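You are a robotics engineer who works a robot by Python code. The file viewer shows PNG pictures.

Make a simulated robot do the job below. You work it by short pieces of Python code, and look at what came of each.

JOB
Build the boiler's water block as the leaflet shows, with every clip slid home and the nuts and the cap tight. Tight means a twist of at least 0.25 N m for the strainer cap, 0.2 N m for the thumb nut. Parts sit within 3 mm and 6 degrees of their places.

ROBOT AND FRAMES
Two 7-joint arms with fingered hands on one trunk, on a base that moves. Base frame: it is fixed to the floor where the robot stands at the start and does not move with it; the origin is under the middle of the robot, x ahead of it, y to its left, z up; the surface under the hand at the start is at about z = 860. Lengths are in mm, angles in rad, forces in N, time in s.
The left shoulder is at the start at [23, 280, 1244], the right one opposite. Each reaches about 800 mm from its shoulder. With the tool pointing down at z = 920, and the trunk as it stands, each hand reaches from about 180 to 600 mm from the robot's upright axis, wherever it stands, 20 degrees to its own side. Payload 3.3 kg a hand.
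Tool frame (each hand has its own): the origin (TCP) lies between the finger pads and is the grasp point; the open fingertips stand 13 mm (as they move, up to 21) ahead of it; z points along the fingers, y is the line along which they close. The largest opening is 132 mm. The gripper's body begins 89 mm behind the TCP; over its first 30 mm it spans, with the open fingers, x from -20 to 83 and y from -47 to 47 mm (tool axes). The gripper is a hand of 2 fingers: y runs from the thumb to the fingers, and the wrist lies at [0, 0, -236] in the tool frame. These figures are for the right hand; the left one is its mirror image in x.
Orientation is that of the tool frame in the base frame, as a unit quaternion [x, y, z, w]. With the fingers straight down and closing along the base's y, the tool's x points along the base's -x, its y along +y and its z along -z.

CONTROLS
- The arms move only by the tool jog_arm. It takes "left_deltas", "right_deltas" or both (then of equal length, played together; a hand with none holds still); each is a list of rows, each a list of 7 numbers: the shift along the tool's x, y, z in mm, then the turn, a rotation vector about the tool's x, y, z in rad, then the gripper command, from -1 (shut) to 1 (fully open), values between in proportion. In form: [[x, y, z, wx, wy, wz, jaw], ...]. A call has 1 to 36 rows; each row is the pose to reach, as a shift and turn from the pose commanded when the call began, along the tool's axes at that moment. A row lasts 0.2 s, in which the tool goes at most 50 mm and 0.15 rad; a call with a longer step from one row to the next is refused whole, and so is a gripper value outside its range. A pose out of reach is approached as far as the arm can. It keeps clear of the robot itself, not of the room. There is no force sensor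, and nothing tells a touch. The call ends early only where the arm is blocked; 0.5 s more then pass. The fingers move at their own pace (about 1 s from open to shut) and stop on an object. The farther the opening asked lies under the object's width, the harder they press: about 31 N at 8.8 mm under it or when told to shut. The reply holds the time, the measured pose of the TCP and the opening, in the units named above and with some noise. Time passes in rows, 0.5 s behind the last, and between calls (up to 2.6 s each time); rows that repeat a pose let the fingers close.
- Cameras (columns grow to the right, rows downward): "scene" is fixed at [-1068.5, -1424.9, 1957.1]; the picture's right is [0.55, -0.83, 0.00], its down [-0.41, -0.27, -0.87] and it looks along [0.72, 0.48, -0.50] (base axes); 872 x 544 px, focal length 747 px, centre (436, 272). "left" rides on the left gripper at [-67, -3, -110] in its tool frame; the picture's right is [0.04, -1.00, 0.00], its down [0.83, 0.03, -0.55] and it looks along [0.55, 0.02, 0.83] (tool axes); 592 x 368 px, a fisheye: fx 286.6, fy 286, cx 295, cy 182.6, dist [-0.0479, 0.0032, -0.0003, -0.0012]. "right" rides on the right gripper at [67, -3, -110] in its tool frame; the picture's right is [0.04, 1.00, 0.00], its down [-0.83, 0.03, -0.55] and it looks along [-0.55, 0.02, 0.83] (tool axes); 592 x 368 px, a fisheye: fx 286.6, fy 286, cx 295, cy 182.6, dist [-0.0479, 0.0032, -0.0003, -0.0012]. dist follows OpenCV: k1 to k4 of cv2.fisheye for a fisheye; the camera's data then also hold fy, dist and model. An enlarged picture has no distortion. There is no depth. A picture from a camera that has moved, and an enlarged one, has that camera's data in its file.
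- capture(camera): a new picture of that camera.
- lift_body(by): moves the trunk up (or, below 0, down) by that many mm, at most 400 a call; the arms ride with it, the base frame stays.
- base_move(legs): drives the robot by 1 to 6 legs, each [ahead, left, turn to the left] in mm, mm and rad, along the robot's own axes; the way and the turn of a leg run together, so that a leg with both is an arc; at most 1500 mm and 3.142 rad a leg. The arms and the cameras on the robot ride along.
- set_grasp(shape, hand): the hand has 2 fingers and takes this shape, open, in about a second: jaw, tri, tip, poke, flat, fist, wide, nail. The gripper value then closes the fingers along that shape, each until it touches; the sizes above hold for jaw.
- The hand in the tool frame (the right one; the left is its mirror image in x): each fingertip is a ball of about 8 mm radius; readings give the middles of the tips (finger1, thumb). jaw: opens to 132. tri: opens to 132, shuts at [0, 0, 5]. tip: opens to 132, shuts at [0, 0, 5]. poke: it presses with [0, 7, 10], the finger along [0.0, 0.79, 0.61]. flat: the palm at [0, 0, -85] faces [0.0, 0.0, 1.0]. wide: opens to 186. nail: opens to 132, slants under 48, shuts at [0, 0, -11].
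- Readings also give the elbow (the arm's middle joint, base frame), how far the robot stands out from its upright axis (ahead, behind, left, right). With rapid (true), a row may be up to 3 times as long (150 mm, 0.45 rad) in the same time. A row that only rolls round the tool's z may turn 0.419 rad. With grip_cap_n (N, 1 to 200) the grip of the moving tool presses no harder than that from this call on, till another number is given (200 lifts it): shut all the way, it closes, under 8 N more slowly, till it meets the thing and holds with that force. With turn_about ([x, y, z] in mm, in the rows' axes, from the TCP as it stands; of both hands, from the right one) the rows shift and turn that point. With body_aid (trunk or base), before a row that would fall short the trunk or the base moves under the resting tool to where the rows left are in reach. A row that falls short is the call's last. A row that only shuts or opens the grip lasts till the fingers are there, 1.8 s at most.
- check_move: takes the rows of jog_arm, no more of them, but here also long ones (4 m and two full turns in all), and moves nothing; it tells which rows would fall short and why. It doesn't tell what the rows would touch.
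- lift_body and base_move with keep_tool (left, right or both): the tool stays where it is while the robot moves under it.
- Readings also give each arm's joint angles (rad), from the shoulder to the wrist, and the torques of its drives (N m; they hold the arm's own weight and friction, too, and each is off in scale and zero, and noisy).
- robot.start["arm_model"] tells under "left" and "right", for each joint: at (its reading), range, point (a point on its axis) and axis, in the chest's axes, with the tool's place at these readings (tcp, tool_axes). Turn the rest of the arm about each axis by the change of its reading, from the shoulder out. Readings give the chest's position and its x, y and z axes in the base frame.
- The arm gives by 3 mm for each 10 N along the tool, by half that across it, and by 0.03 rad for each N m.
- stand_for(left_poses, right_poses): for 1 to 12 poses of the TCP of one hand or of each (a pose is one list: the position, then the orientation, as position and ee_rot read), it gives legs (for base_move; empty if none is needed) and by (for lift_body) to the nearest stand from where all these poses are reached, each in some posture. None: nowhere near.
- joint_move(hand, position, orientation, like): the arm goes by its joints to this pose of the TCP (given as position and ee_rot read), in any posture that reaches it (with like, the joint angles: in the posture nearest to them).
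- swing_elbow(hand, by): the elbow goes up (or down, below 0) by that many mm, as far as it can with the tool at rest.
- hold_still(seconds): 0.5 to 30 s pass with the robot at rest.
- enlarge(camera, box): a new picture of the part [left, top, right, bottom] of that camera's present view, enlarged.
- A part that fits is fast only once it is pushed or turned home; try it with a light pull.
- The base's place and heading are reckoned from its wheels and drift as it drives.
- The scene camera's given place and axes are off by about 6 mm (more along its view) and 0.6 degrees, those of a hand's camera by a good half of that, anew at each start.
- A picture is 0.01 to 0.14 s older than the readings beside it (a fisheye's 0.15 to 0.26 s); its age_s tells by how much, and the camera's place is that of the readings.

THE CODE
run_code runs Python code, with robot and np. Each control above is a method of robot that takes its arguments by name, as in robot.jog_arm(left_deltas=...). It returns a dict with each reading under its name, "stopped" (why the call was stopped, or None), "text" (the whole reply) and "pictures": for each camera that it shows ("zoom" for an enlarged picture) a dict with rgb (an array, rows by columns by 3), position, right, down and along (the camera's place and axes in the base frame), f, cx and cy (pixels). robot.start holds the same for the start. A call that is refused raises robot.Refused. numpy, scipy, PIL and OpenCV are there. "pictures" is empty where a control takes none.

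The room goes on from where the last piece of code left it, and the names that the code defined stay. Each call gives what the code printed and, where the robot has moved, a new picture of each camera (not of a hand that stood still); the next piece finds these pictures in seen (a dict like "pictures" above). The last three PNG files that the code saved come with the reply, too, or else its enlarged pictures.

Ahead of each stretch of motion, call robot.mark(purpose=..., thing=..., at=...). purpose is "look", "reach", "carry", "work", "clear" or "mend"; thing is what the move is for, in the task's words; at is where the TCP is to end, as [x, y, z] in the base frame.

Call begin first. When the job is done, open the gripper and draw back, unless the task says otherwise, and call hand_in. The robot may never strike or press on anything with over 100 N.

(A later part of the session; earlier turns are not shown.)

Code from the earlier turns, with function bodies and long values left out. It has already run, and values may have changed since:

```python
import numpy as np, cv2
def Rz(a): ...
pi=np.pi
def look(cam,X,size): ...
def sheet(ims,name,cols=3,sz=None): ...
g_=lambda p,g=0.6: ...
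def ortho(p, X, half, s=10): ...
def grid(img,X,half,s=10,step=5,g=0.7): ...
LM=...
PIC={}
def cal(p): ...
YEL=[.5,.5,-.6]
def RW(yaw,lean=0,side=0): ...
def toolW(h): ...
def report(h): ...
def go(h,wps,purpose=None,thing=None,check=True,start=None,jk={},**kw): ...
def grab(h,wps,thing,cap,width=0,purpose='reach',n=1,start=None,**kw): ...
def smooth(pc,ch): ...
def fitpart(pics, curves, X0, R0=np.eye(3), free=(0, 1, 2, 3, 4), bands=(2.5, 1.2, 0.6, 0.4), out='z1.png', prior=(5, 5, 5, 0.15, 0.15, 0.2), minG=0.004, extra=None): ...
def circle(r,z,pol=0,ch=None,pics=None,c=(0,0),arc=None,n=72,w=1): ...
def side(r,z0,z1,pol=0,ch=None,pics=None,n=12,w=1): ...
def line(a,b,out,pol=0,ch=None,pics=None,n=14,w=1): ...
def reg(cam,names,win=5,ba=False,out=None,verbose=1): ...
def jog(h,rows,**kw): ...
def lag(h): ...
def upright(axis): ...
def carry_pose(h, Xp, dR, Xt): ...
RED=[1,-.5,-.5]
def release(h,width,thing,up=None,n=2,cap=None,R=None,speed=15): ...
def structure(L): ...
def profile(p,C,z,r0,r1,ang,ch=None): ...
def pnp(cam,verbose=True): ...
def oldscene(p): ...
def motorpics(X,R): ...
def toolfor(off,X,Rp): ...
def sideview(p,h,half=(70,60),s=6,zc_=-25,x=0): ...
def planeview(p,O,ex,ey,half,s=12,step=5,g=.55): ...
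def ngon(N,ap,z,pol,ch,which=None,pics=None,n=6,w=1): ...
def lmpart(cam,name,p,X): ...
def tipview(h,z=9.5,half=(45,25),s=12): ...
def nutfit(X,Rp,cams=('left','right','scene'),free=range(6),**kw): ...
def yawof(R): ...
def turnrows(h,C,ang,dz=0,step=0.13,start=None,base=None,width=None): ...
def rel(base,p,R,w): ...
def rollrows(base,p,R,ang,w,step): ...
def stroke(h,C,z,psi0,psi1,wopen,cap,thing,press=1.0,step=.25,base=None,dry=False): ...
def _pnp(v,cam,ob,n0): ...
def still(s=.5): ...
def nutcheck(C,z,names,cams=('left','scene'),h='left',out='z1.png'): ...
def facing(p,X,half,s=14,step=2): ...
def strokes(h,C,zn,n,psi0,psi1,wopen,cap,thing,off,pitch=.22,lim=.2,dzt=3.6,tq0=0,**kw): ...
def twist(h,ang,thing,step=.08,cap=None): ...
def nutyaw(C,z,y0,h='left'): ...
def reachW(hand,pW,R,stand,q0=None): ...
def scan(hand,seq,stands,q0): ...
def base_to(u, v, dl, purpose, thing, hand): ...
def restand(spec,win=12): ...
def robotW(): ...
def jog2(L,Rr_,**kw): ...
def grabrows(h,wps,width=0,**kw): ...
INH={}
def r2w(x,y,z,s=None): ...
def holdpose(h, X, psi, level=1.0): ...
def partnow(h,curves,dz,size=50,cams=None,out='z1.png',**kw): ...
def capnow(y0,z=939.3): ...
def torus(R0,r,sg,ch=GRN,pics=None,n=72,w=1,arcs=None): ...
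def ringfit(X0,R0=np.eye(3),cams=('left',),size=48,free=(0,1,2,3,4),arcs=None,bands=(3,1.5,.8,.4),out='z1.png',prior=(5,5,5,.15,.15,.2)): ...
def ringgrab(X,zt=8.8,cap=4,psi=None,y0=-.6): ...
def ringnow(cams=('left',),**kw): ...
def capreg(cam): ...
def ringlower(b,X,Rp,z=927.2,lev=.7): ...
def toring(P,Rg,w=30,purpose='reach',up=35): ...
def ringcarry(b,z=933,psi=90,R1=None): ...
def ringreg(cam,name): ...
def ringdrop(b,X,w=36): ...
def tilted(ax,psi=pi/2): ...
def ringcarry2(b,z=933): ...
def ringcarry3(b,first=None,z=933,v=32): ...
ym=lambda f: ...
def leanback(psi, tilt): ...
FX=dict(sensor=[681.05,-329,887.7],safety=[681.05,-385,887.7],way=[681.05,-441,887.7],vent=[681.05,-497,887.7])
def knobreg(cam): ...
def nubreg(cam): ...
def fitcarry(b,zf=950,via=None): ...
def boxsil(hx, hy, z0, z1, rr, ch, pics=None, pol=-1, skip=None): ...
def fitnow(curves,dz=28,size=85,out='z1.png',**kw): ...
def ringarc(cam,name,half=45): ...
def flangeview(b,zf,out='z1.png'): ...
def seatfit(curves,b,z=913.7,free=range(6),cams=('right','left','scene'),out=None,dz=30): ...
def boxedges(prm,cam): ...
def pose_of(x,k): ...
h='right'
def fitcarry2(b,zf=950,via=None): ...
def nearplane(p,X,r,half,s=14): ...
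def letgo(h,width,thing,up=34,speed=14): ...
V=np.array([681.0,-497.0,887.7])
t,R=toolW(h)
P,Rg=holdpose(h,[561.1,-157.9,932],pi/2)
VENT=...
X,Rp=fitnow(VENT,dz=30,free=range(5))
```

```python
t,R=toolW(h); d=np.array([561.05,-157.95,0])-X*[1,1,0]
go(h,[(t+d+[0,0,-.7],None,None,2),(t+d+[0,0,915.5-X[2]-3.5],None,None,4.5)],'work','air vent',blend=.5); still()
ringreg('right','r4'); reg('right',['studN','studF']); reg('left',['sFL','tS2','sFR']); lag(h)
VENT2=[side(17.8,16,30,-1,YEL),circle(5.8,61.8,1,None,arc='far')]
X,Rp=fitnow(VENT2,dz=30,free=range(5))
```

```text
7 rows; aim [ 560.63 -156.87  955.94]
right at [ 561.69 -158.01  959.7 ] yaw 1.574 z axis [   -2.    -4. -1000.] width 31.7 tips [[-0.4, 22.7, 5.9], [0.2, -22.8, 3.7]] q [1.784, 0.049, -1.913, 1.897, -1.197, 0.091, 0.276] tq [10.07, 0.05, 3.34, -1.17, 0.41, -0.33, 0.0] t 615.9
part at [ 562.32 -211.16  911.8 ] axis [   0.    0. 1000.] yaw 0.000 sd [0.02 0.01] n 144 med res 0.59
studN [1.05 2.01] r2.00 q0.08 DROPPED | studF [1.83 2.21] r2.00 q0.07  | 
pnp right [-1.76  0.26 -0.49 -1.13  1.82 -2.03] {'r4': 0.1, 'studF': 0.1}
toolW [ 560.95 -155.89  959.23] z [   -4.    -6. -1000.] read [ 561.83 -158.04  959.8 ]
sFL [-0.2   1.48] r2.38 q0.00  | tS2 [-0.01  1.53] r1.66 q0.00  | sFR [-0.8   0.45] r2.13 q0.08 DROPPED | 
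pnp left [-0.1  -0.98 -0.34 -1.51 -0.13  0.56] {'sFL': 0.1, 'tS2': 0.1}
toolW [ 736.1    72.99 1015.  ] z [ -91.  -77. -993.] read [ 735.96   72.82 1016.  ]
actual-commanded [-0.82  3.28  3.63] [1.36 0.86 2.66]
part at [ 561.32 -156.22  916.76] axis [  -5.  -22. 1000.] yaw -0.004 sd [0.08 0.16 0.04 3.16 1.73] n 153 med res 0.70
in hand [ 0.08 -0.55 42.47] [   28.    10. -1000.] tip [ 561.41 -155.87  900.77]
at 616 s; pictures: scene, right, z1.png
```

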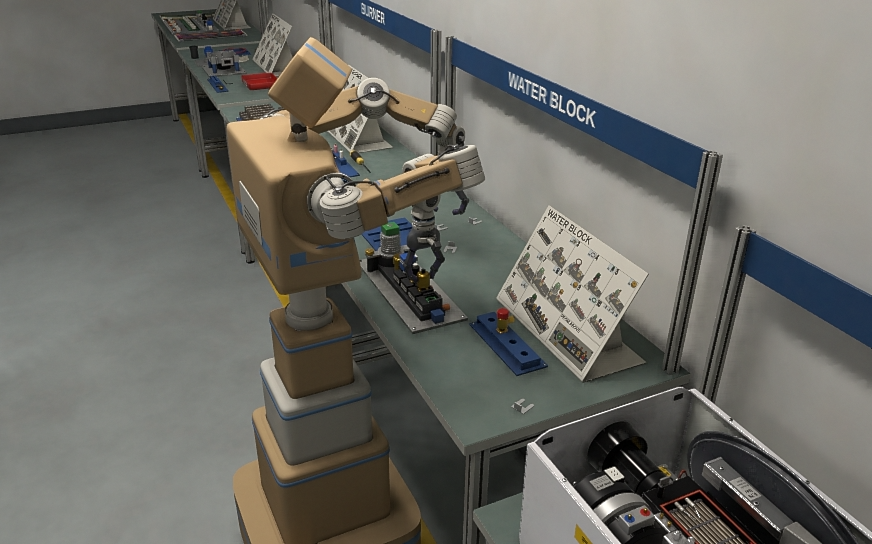

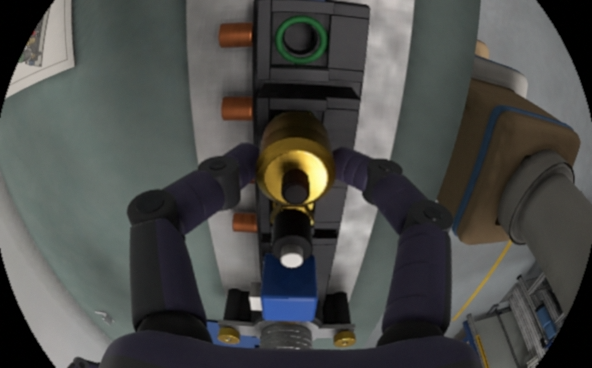

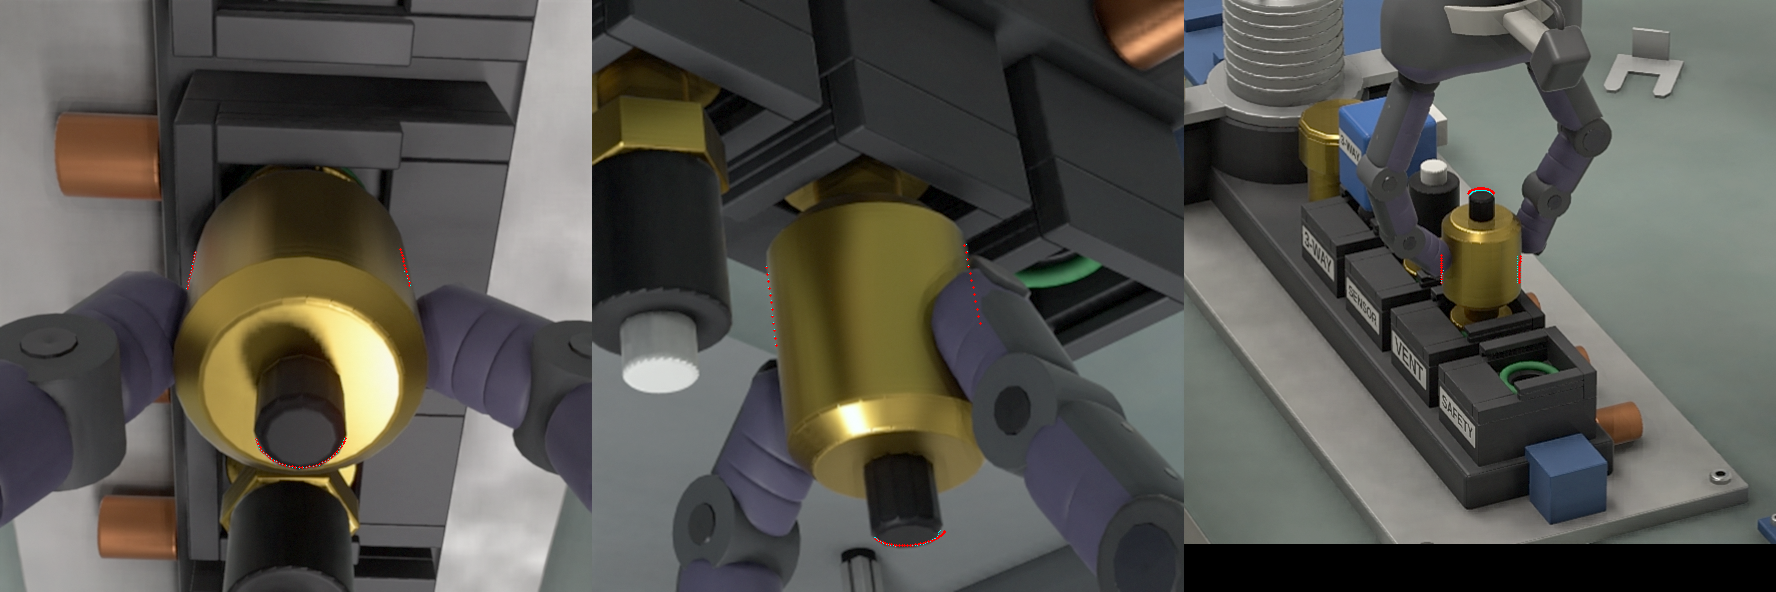

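```python
letgo(h,52,'air vent',up=44)
F=np.array(FX['safety']); psi=np.radians(75)
go(h,[([610,-250,1010],RW(np.radians(82)),46,45),([F[0]-.4,F[1]+.4,998],RW(psi),None,45),([F[0]-.4,F[1]+.4,969],None,None,16)],'reach','safety valve',blend=[50,20]); still()
reg('right',['sFR','rS1','sNR'])
p=look('right',F+[0,0,50],70)
grid(ortho(cal(p),F+[0,0,57.3],36,s=9),F+[0,0,57.3],36,s=9,step=2).save('z2.png')
reg('left',['sFL','tS2','sFR'])
X0=np.array([561,-158,915.7])
fitpart([look('left',X0+[0,0,30],85),look('scene',X0+[0,0,30],60)],[side(17.8,16,44,-1,YEL),circle(5.8,61,1,None,arc='far')],X0,free=range(5),bands=(2,1,.5),out='z1.png')
```

```text
right at [ 561.63 -156.04 1002.5 ] yaw 1.574 z axis [   -4.    -3. -1000.] width 52.5 tips [[0.3, 33.5, 4.8], [0.5, -34.4, 4.2]] q [1.88, 0.073, -1.827, 1.939, -1.25, 0.197, 0.304] tq [12.63, 1.11, 4.43, -1.42, -0.09, 0.02, 0.01] t 619.1
10 rows; aim [ 680.65 -384.6   969.  ]
right at [ 680.17 -385.85  969.5 ] yaw 1.304 z axis [    1.    -6. -1000.] width 46.5 tips [[0.0, 30.5, 5.5], [0.4, -31.5, 4.5]] q [1.894, 0.613, -2.168, 1.646, -1.147, 0.216, -0.281] tq [13.59, -1.53, 4.29, -1.76, -0.15, -0.04, 0.08] t 622.0
sFR [ 1.63 -0.54] r2.32 q0.00  | rS1 [ 1.6  -0.47] r1.60 q0.00  | sNR [ 1.45 -0.67] r2.34 q0.01  | 
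pnp right [-1.51  0.63 -0.43  0.56  0.9  -0.36] {'sFR': 0.4, 'rS1': 0.3, 'sNR': 0.2}
toolW [ 679.15 -386.3   969.22] z [    1.    -9. -1000.] read [ 680.03 -385.82  969.4 ]
sFL [-0.61  0.74] r2.37 q0.00  | tS2 [-0.5  0.9] r1.66 q0.00  | sFR [-0.33  1.16] r2.18 q0.04  | 
pnp left [ 0.42 -0.4  -0.26 -1.34  0.    0.17] {'sFL': 0.4, 'tS2': 0.4, 'sFR': 0.1}
toolW [ 736.67   71.63 1015.11] z [ -90.  -74. -993.] read [ 736.61   72.16 1016.3 ]
part at [ 557.38 -161.49  917.  ] axis [ 65.  71. 995.] yaw -0.002 sd [ 0.57  0.71  0.11 14.47 11.48] n 120 med res 0.50
at 623 s; pictures: scene, right, z2.png, z1.png
```

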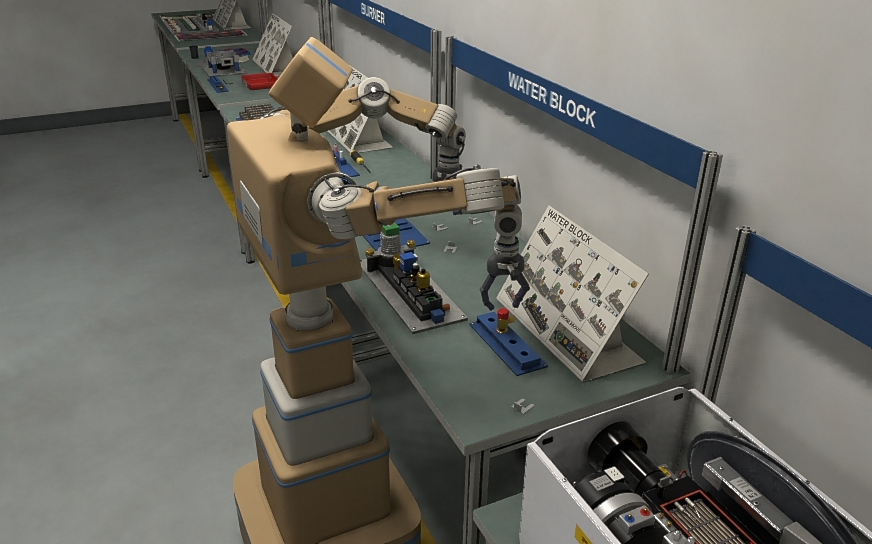

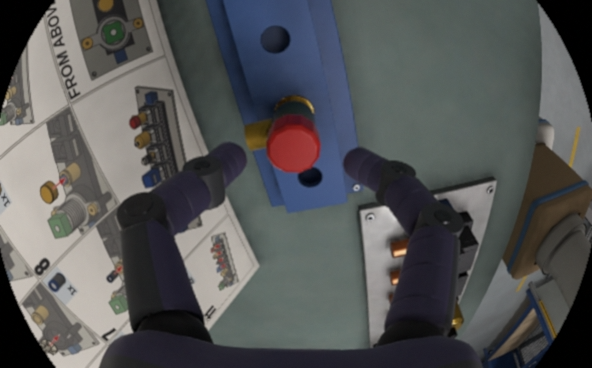

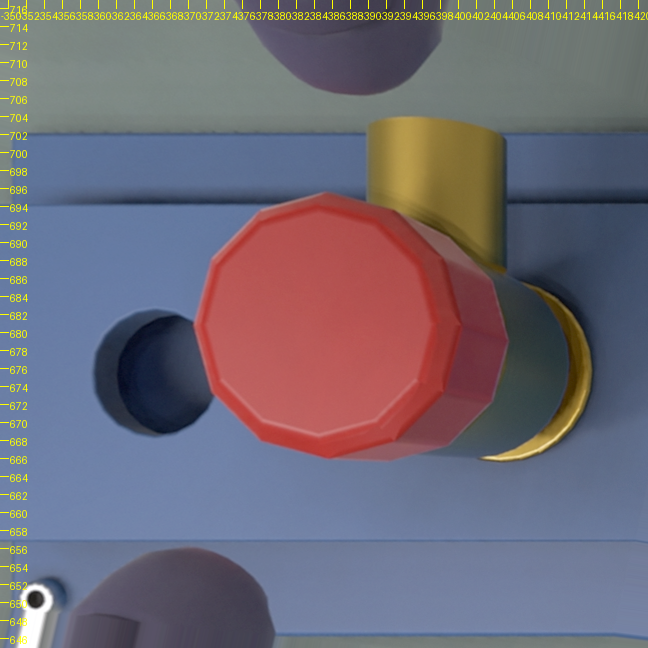

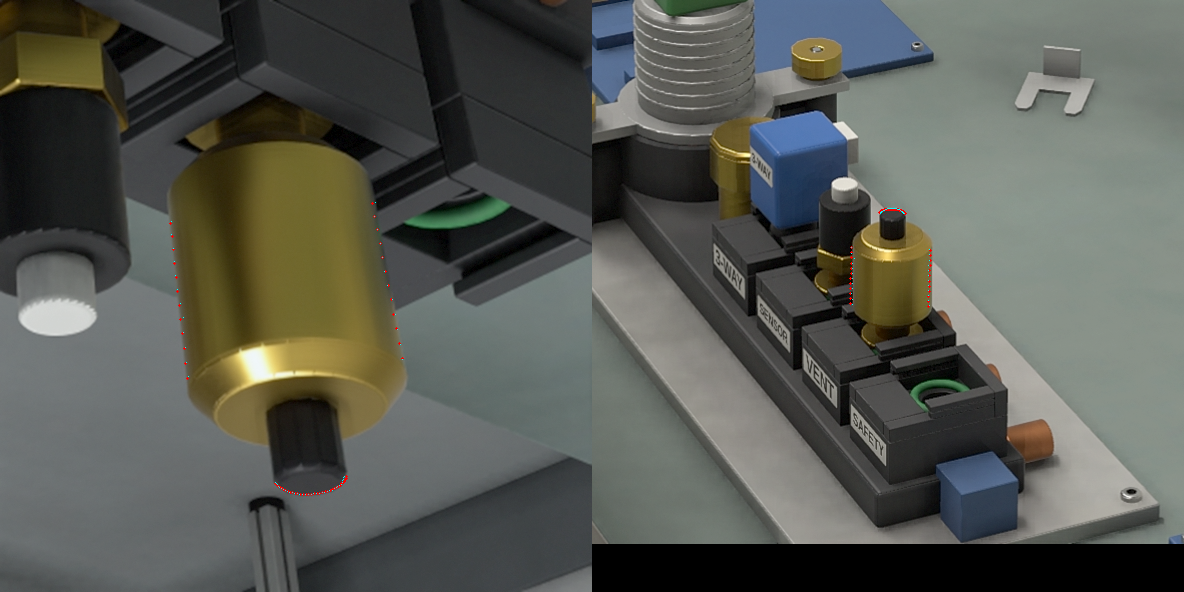

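```python
b_thing='safety valve'
F=np.array([680.95,-385.2,887.7])
grab(h,[([F[0]-.1,F[1]+.3,944.5],RW(psi),None,12)],'safety valve',20); still()
reg('right',['sFR','rS1','sNR']); t,R=toolW(h); print(t)
INH[h]=(R.T@(F-t),R.T); print(INH[h][0])
p=look('right',F+[0,0,50],70)
sheet([grid(ortho(cal(p),F+[0,0,57.3],36,s=9),F+[0,0,57.3],36,s=9,step=2),look('scene',F+[0,0,30],60)],'z1.png',2)
```

```text
6 rows; aim [ 680.85 -384.9   944.5 ]
right at [ 681.21 -384.13  944.5 ] yaw 1.311 z axis [   -2.     4. -1000.] width 25.3 tips [[-0.7, 18.9, 5.6], [0.4, -20.2, 4.2]] q [1.854, 0.597, -2.208, 1.623, -1.077, 0.199, -0.286] tq [14.66, -1.19, 4.45, -1.64, -0.02, -0.02, 0.05] t 625.3
sFR [0.83 0.36] r2.36 q0.00  | rS1 [-2.77  4.51] r1.44 q0.11 DROPPED | sNR [0.57 0.56] r2.34 q0.00  | 
pnp right [-0.51  0.14 -0.3  -0.35  0.24  1.7 ] {'sFR': 0.1, 'sNR': 0.1}
toolW [ 680.15 -383.62  945.17] z [   -1.     3. -1000.] read [ 681.29 -384.07  944.5 ]
[ 680.15 -383.62  945.17]
[ 1.47 -1.3  57.47]
at 626 s; pictures: scene, right, z1.png
```

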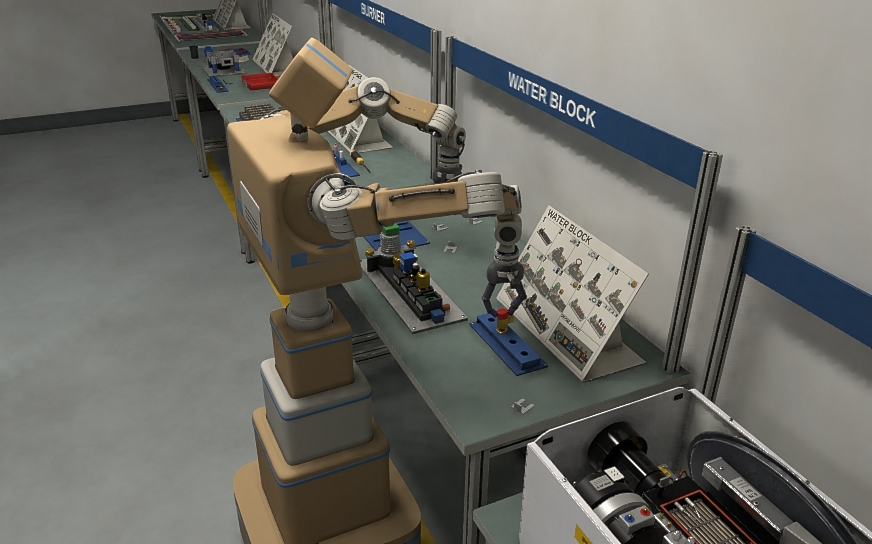

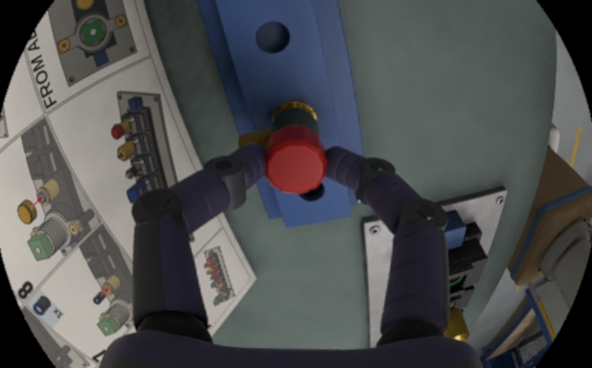

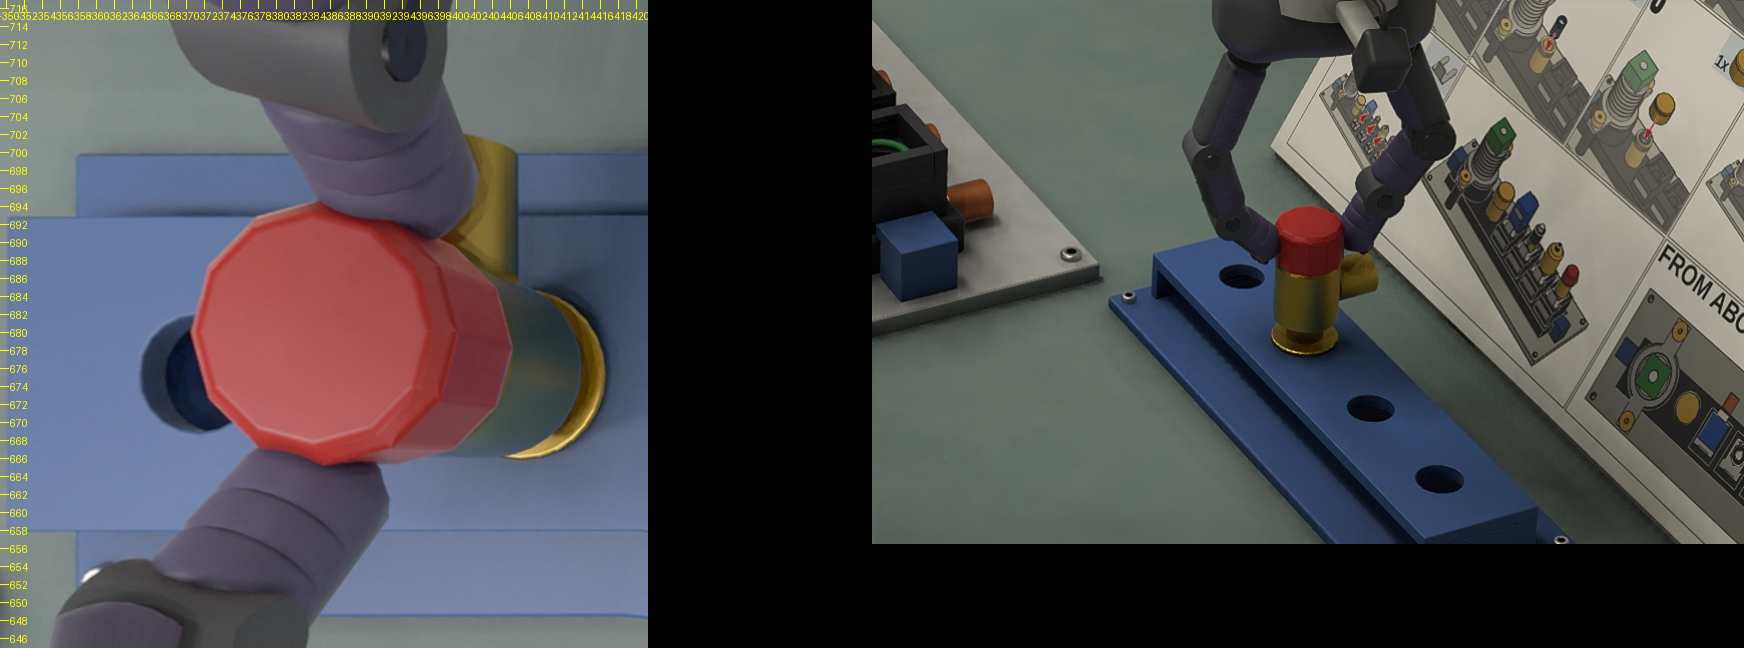

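```python
t,R=toolW(h); psi=yawof(R); B=LM['b4']; P,Rg=holdpose(h,[B[0],B[1],947],psi)
go(h,[(t+[0,0,24],None,None,9),(t+[0,0,66],None,None,22),(P+[8,-16,10],Rg,None,42),(P,None,None,14)],'carry','safety valve',blend=[0,14,10]); still()
reg('right',['studN','studF','sFR','sNR']); reg('left',['sFL','tS2','sFR'])
SAFE=[side(9.05,-13.5,-7,-1,YEL,pics=[1,2]),circle(14.2,-1.4,0,'rgb',pics=[0,1,2],arc='near'),side(13.8,14,22,-1,YEL,pics=[1,2])]
def gon12(z,which,pics=None):
    d=ngon(12,15*np.cos(pi/12),z,-1,RED,which=which,pics=pics); f0=d['fn']; Q=Rz(pi/12)
    def fn(cam):
        c=f0(Q.T@cam); return {k:v@Q.T for k,v in c.items()}
    d['fn']=fn; return d
SAFE+= [gon12(56.3,'far'),gon12(39.9,'near')]
X,Rp=fitnow(SAFE,dz=28,bands=(3,2,1,.5))
```

```text
13 rows; aim [ 560.2  -210.45 1004.47]
right at [ 561.43 -212.46 1005.7 ] yaw 1.311 z axis [   -0.     3. -1000.] width 25.2 tips [[-0.7, 18.9, 5.6], [0.4, -20.2, 4.2]] q [1.929, 0.253, -1.909, 2.105, -1.187, 0.164, 0.536] tq [12.37, 1.22, 4.49, -1.53, 0.04, -0.08, 0.03] t 629.4
studN [-1.9  -4.98] r2.00 q0.20 DROPPED | studF [ 1.15 -1.94] r2.00 q0.04  | sFR [ 1.16 -0.79] r2.37 q0.00  | sNR [ 1.41 -0.72] r2.39 q0.00  | 
pnp right [-0.98  0.51  0.42  0.81  1.19  0.66] {'studF': 0.0, 'sFR': 0.1, 'sNR': 0.1}
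toolW [ 561.28 -211.75 1003.92] z [   -0.     3. -1000.] read [ 561.43 -212.46 1005.7 ]
sFL [-0.74  0.24] r2.38 q0.00  | tS2 [-0.39  0.66] r1.67 q0.00  | sFR [-0.18 -1.75] r2.17 q0.04  | 
pnp left [-0.06 -0.6  -0.95  0.53 -0.36 -1.78] {'sFL': 0.3, 'tS2': 0.4, 'sFR': 0.1}
toolW [ 736.64   72.47 1014.97] z [ -91.  -74. -993.] read [ 735.97   73.18 1016.6 ]
part at [ 562.24 -212.21  946.67] axis [ -20.   -9. 1000.] yaw 0.257 sd [ 0.04  0.05  0.03  1.45  1.22 10.05] n 359 med res 0.82
in hand [ 0.37 -1.12 57.25] [   11.    18. -1000.] tip [ 562.55 -212.07  930.68]
at 630 s; pictures: scene, right, z1.png
```

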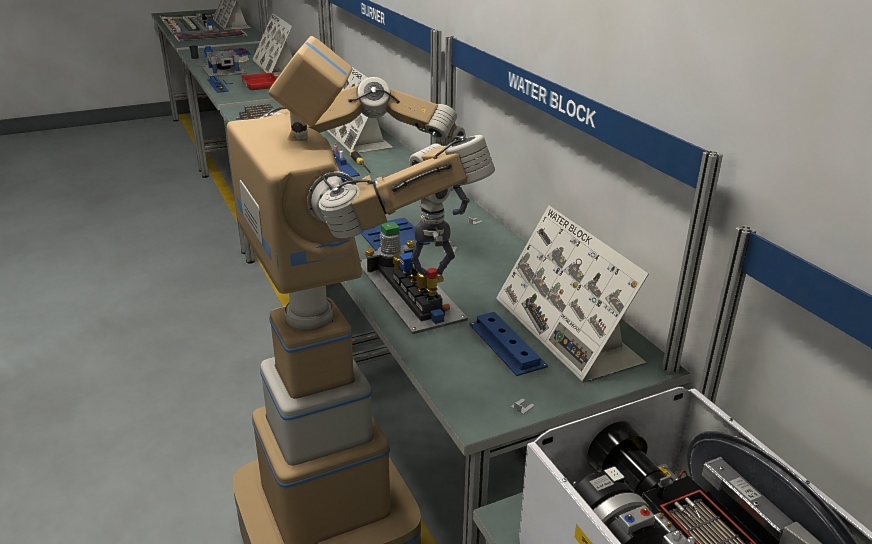

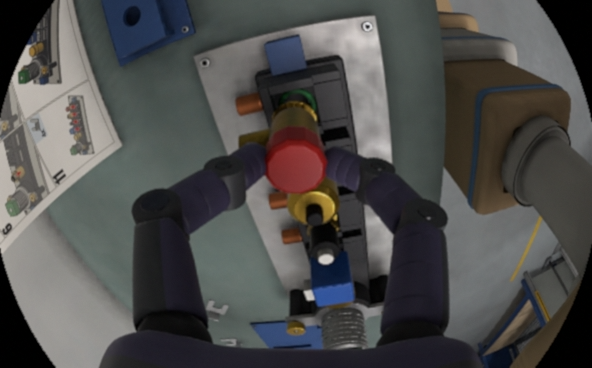

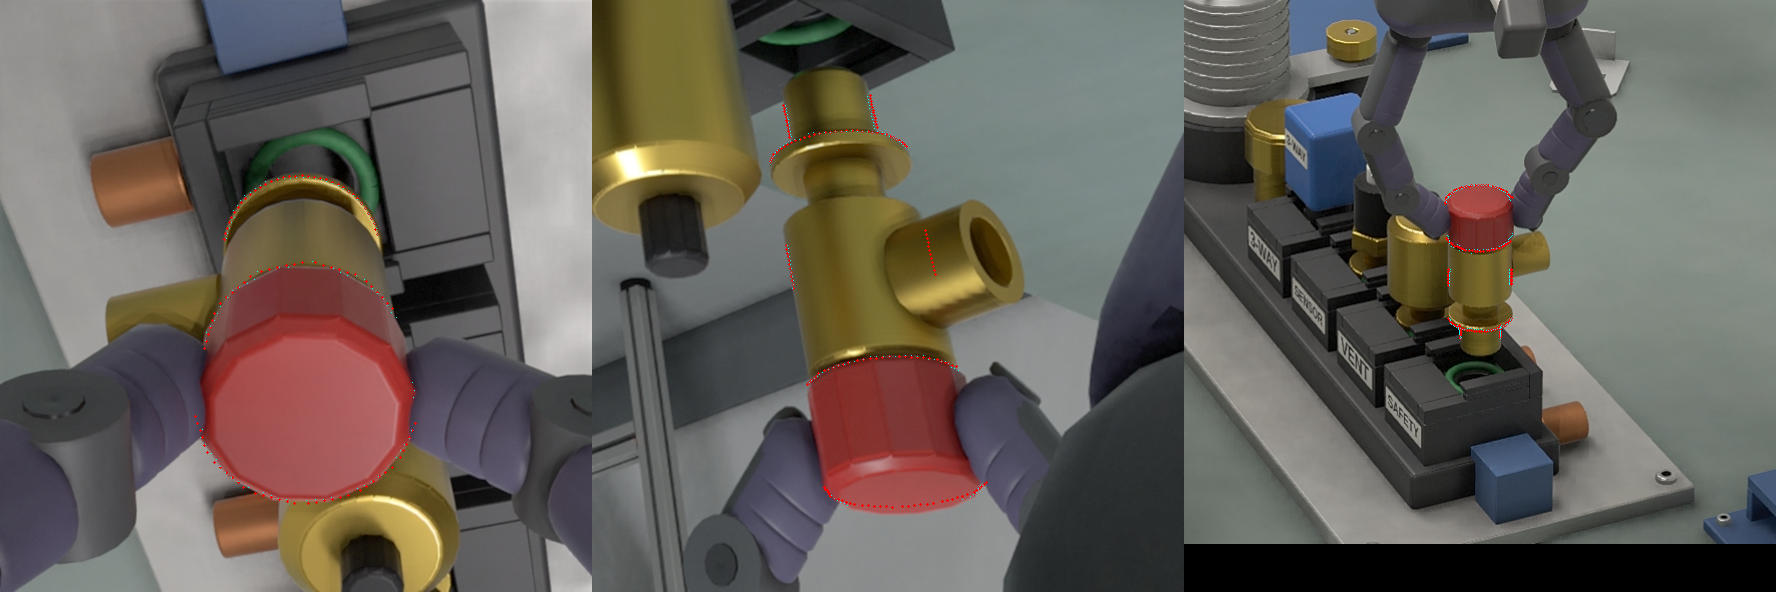

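```python
t,R=toolW(h); INH[h]=(INH[h][0],R.T@Rz(0))
SAFE=[side(9.05,-13.5,-7,-1,YEL,pics=[1,2]),circle(14.2,-1.4,0,'rgb',pics=[0,1,2],arc='near'),side(13.8,14,22,-1,YEL,pics=[2]),gon12(56.0,'far',pics=[0,2]),gon12(39.9,'near',pics=[0,1,2])]
X,Rp=fitnow(SAFE,dz=28,free=range(5),bands=(1.5,1,.5))
p=look('right',X+[0,0,45],80)
sheet([grid(ortho(cal(p),X+[0,0,56.5],22,s=14),X+[0,0,56.5],22,s=14,step=2),grid(ortho(cal(p),X+[10,0,29],22,s=14),X+[10,0,29],22,s=14,step=2)],'z2.png',2)
```

```text
part at [ 562.16 -212.08  946.84] axis [ -12.   -3. 1000.] yaw -0.000 sd [0.04 0.05 0.03 1.32 1.24] n 343 med res 0.80
in hand [ 0.26 -1.02 57.08] [    3.    12. -1000.] tip [ 562.35 -212.02  930.84]
at 630 s; pictures: z1.png, z2.png
```

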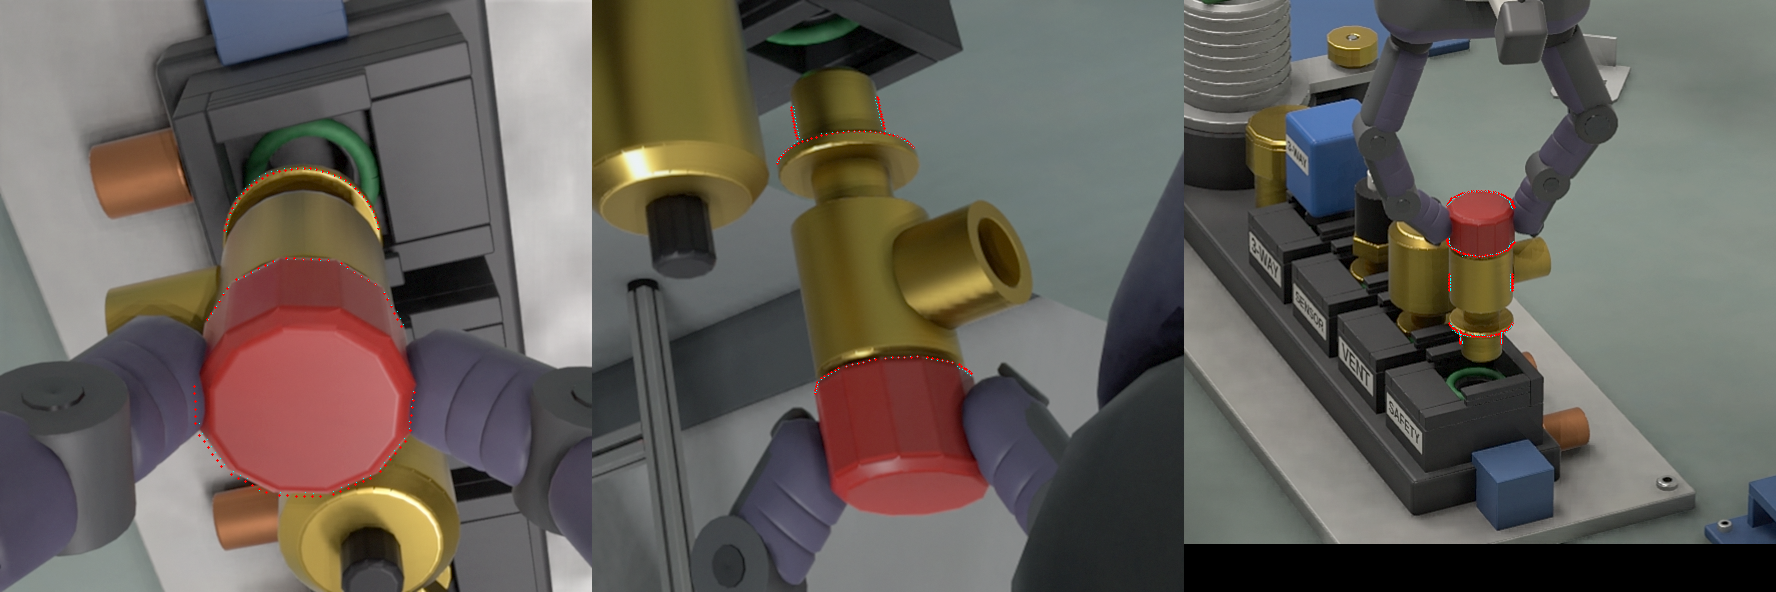

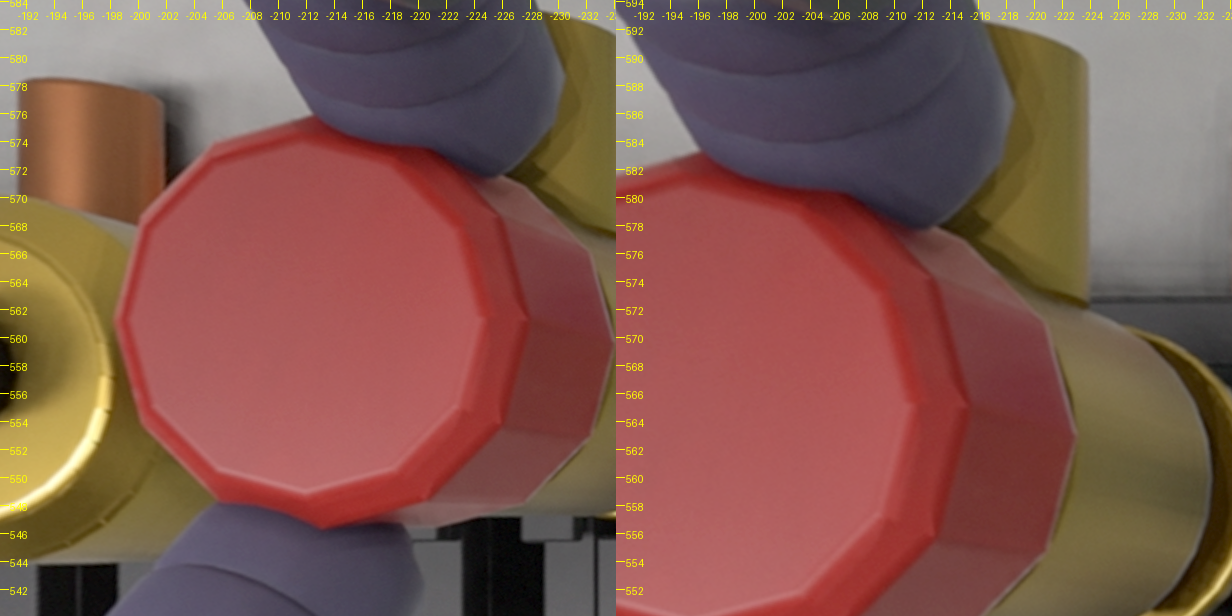

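```python
P,Rg=holdpose(h,[560.7,-211.7,932],psi,level=.7)
go(h,[(P,Rg,None,8)],'carry','safety valve'); still()
reg('right',['studF','sFR','sNR']); reg('left',['sFL','tS2','sFR'])
SAFE=[side(9.05,-11,-7,-1,YEL,pics=[1,2]),circle(14.2,-1.4,0,'rgb',pics=[0,1,2],arc='near'),side(13.8,14,22,-1,YEL,pics=[2]),gon12(39.9,'near',pics=[0,1,2])]
X,Rp=fitnow(SAFE,dz=28,free=range(5),bands=(1.5,1,.5))
```

```text
3 rows; aim [ 560.28 -211.18  989.09]
right at [ 561.22 -210.82  990.7 ] yaw 1.311 z axis [   -3.     2. -1000.] width 25.2 tips [[-0.7, 18.9, 5.6], [0.4, -20.2, 4.2]] q [1.892, 0.243, -1.929, 2.093, -1.178, 0.127, 0.529] tq [12.19, 0.21, 4.59, -1.12, 0.03, 0.05, -0.02] t 630.8
studF [ 0.23 -0.11] r2.00 q0.04  | sFR [-0.2  -1.14] r2.39 q0.00  | sNR [-0.73 -0.97] r2.41 q0.00  | 
pnp right [ 0.38  0.9  -0.83  0.87 -0.6   1.31] {'studF': 0.1, 'sFR': 0.1, 'sNR': 0.2}
toolW [ 561.02 -210.82  989.62] z [   -5.     3. -1000.] read [ 562.22 -210.9   989.2 ]
sFL [-0.57  0.27] r2.38 q0.00  | tS2 [-0.25  0.7 ] r1.66 q0.00  | sFR [ 0.   -1.63] r2.17 q0.05  | 
pnp left [-0.16 -0.63 -0.94  0.49 -0.18 -1.81] {'sFL': 0.4, 'tS2': 0.4, 'sFR': 0.1}
toolW [ 736.61   72.48 1014.99] z [ -91.  -75. -993.] read [ 736.06   73.23 1016.6 ]
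part at [ 561.7  -211.22  932.61] axis [ -11.   -0. 1000.] yaw 0.001 sd [0.04 0.05 0.03 1.2  1.19] n 276 med res 0.60
in hand [ 0.33 -1.07 57.  ] [    1.    16. -1000.] tip [ 561.87 -211.22  916.61]
at 631 s; pictures: scene, right, z1.png
```

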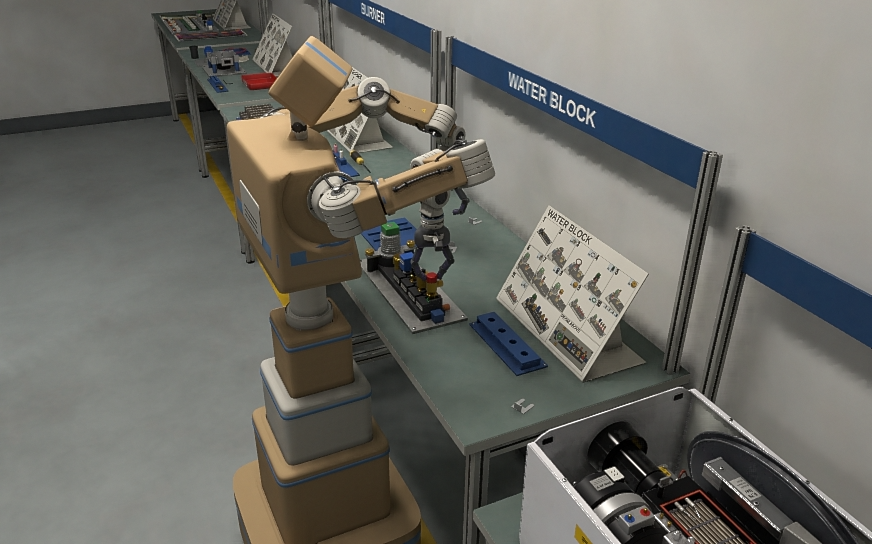

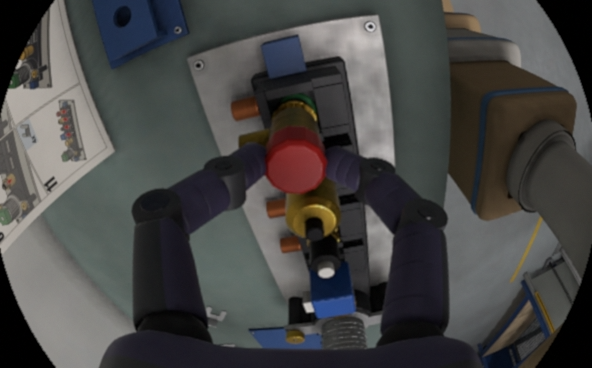

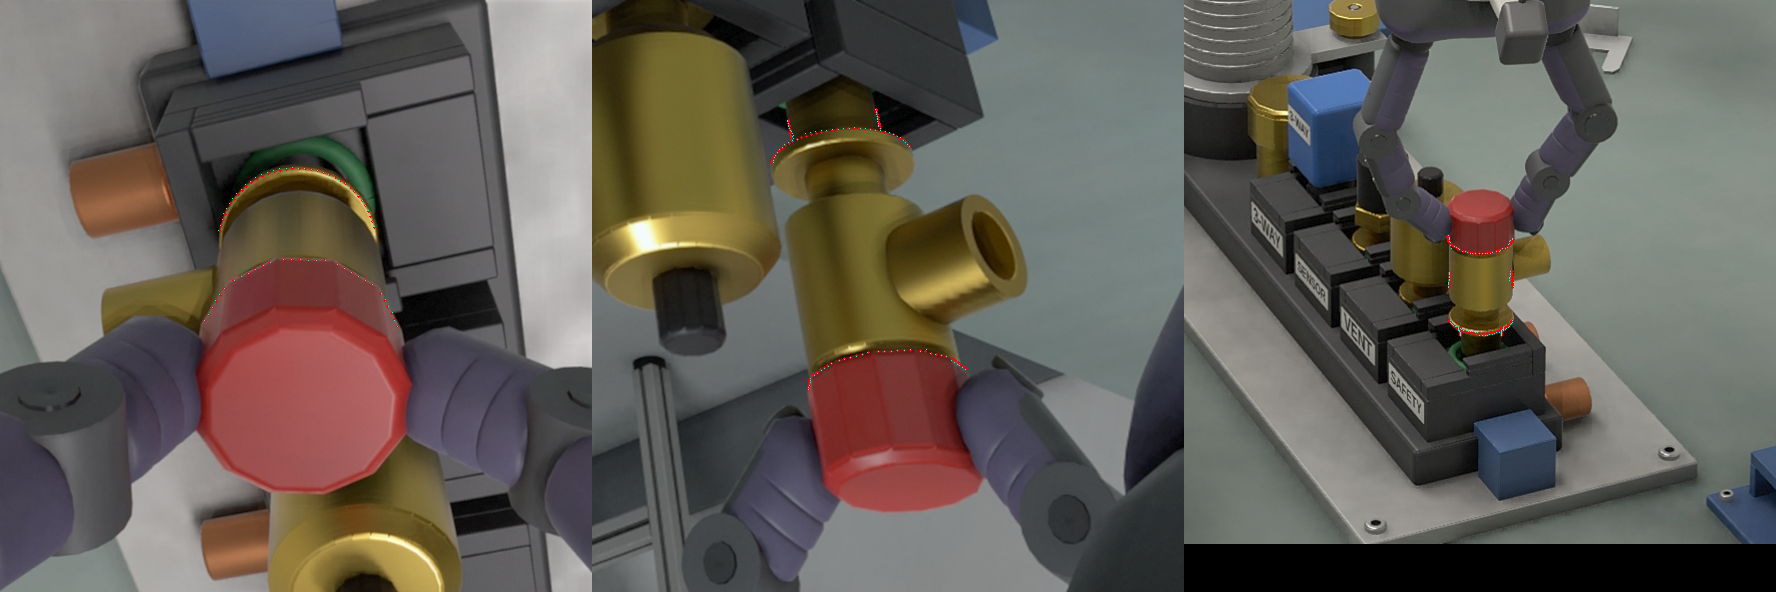

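```python
t,R=toolW(h); d=np.array([560.75,-211.9,0])-X*[1,1,0]
go(h,[(t+d+[0,0,-1.5],None,None,3),(t+d+[.2,-.1,915.5-X[2]-3.5],None,None,4.5)],'work','safety valve',blend=1); still()
reg('right',['studF','sFR','sNR']); reg('left',['sFL','tS2','sFR']); lag(h)
SAFE2=[side(13.8,14,22,-1,YEL,pics=[2]),gon12(39.9,'near',pics=[0,1,2]),gon12(55.5,'far',pics=[0])]
X,Rp=fitnow(SAFE2,dz=28,free=range(5),bands=(2,1,.5))
```

```text
7 rows; aim [ 560.27 -211.6   969.  ]
right at [ 559.89 -211.9   973.  ] yaw 1.311 z axis [   -2.     4. -1000.] width 25.8 tips [[-0.2, 19.3, 4.8], [0.4, -20.2, 4.2]] q [1.845, 0.237, -1.955, 2.079, -1.166, 0.072, 0.517] tq [8.72, -0.76, 2.71, -0.08, 0.25, 0.38, -0.04] t 633.0
studF [-0.17 -3.22] r2.00 q0.20 DROPPED | sFR [0.52 0.7 ] r2.39 q0.00  | sNR [0.61 0.67] r2.38 q0.00  | 
pnp right [-0.45 -0.56  0.15 -0.63  0.53 -0.15] {'sFR': 0.0, 'sNR': 0.0}
toolW [ 560.12 -211.43  972.13] z [   -1.     1. -1000.] read [ 559.98 -211.84  972.9 ]
sFL [-0.65  0.27] r2.38 q0.00  | tS2 [-0.32  0.67] r1.67 q0.00  | sFR [-0.08 -1.58] r2.16 q0.05  | 
pnp left [-0.12 -0.59 -0.91  0.43 -0.34 -1.73] {'sFL': 0.3, 'tS2': 0.3, 'sFR': 0.1}
toolW [ 736.47   72.62 1014.83] z [ -91.  -75. -993.] read [ 735.78   73.29 1016.5 ]
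actual-commanded [0.29 2.73 2.99] [ 0.19 -6.77 -0.89]
part at [ 560.17 -211.89  916.3 ] axis [   6.   -3. 1000.] yaw 0.000 sd [0.2  0.32 0.06 6.39 4.25] n 164 med res 0.64
in hand [ 0.49 -0.26 55.83] [    0.    -5. -1000.] tip [ 560.08 -211.84  900.3 ]
at 634 s; pictures: scene, right, z1.png
```

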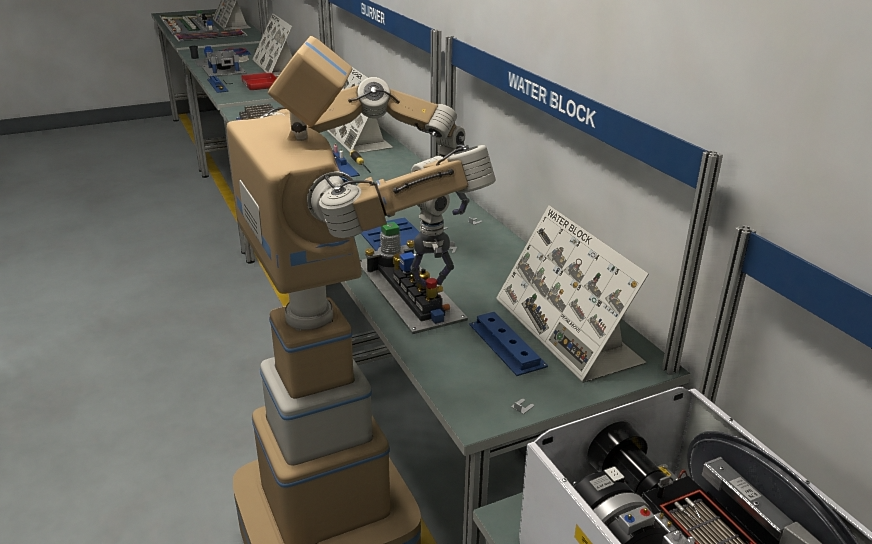

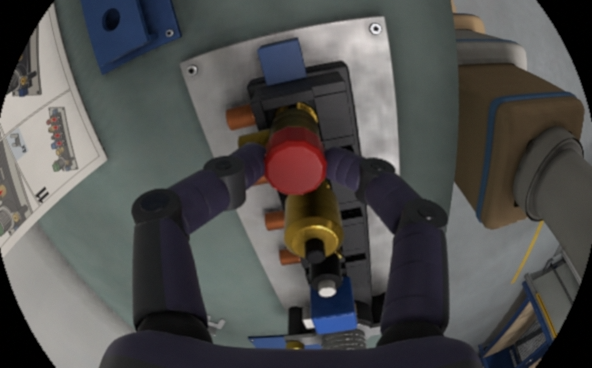

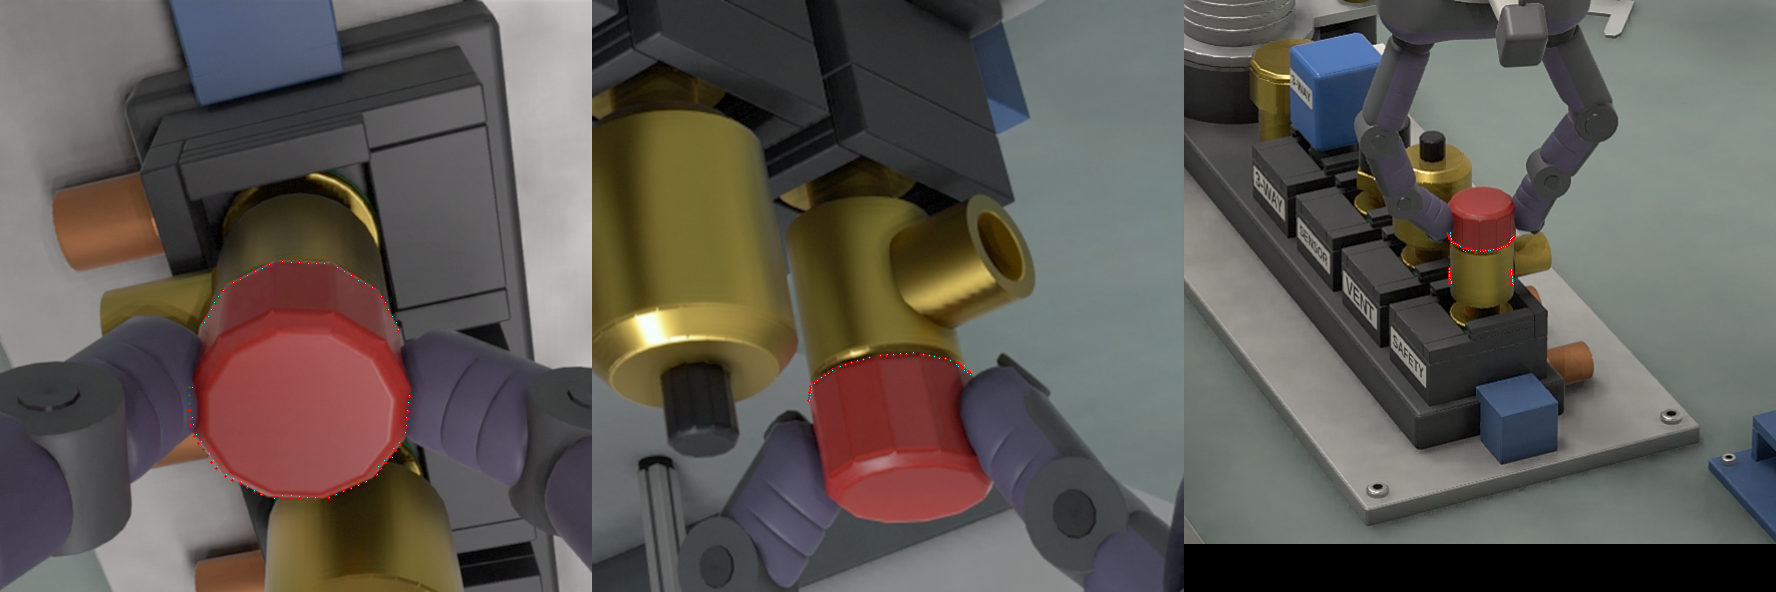

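```python
ZT=857.6
C2=np.array([800.4,278.6,ZT]); 
ims=[]
for k in ['N','M','K','G']:
    p=PIC[(k,'clip2')]; ims.append(g_(cal(p),.7)); print(k,p['cam'],cal(p)['position'].round(0))
p4=look('scene',[585,-640,ZT+5],50); ims.append(g_(cal(p4),.7)); ims.append(g_(cal(PIC[('E','right','clip4')]),.7)); print(cal(PIC[('E','right','clip4')])['position'])
sheet(ims,'z1.png',3,sz=400)
sheet([grid(ortho(cal(p),[588,-638,ZT+2],40,s=8),[588,-638,ZT+2],40,s=8,step=5) for p in(p4,PIC[('E','right','clip4')])],'z2.png',2)
```

```text
N left [ 661.  333. 1003.]
M left [ 703.  412. 1001.]
K left [ 575.  327. 1109.]
G left [ 590.  318. 1107.]
[ 434.14 -329.67 1227.51]
at 634 s; pictures: z1.png, z2.png
```

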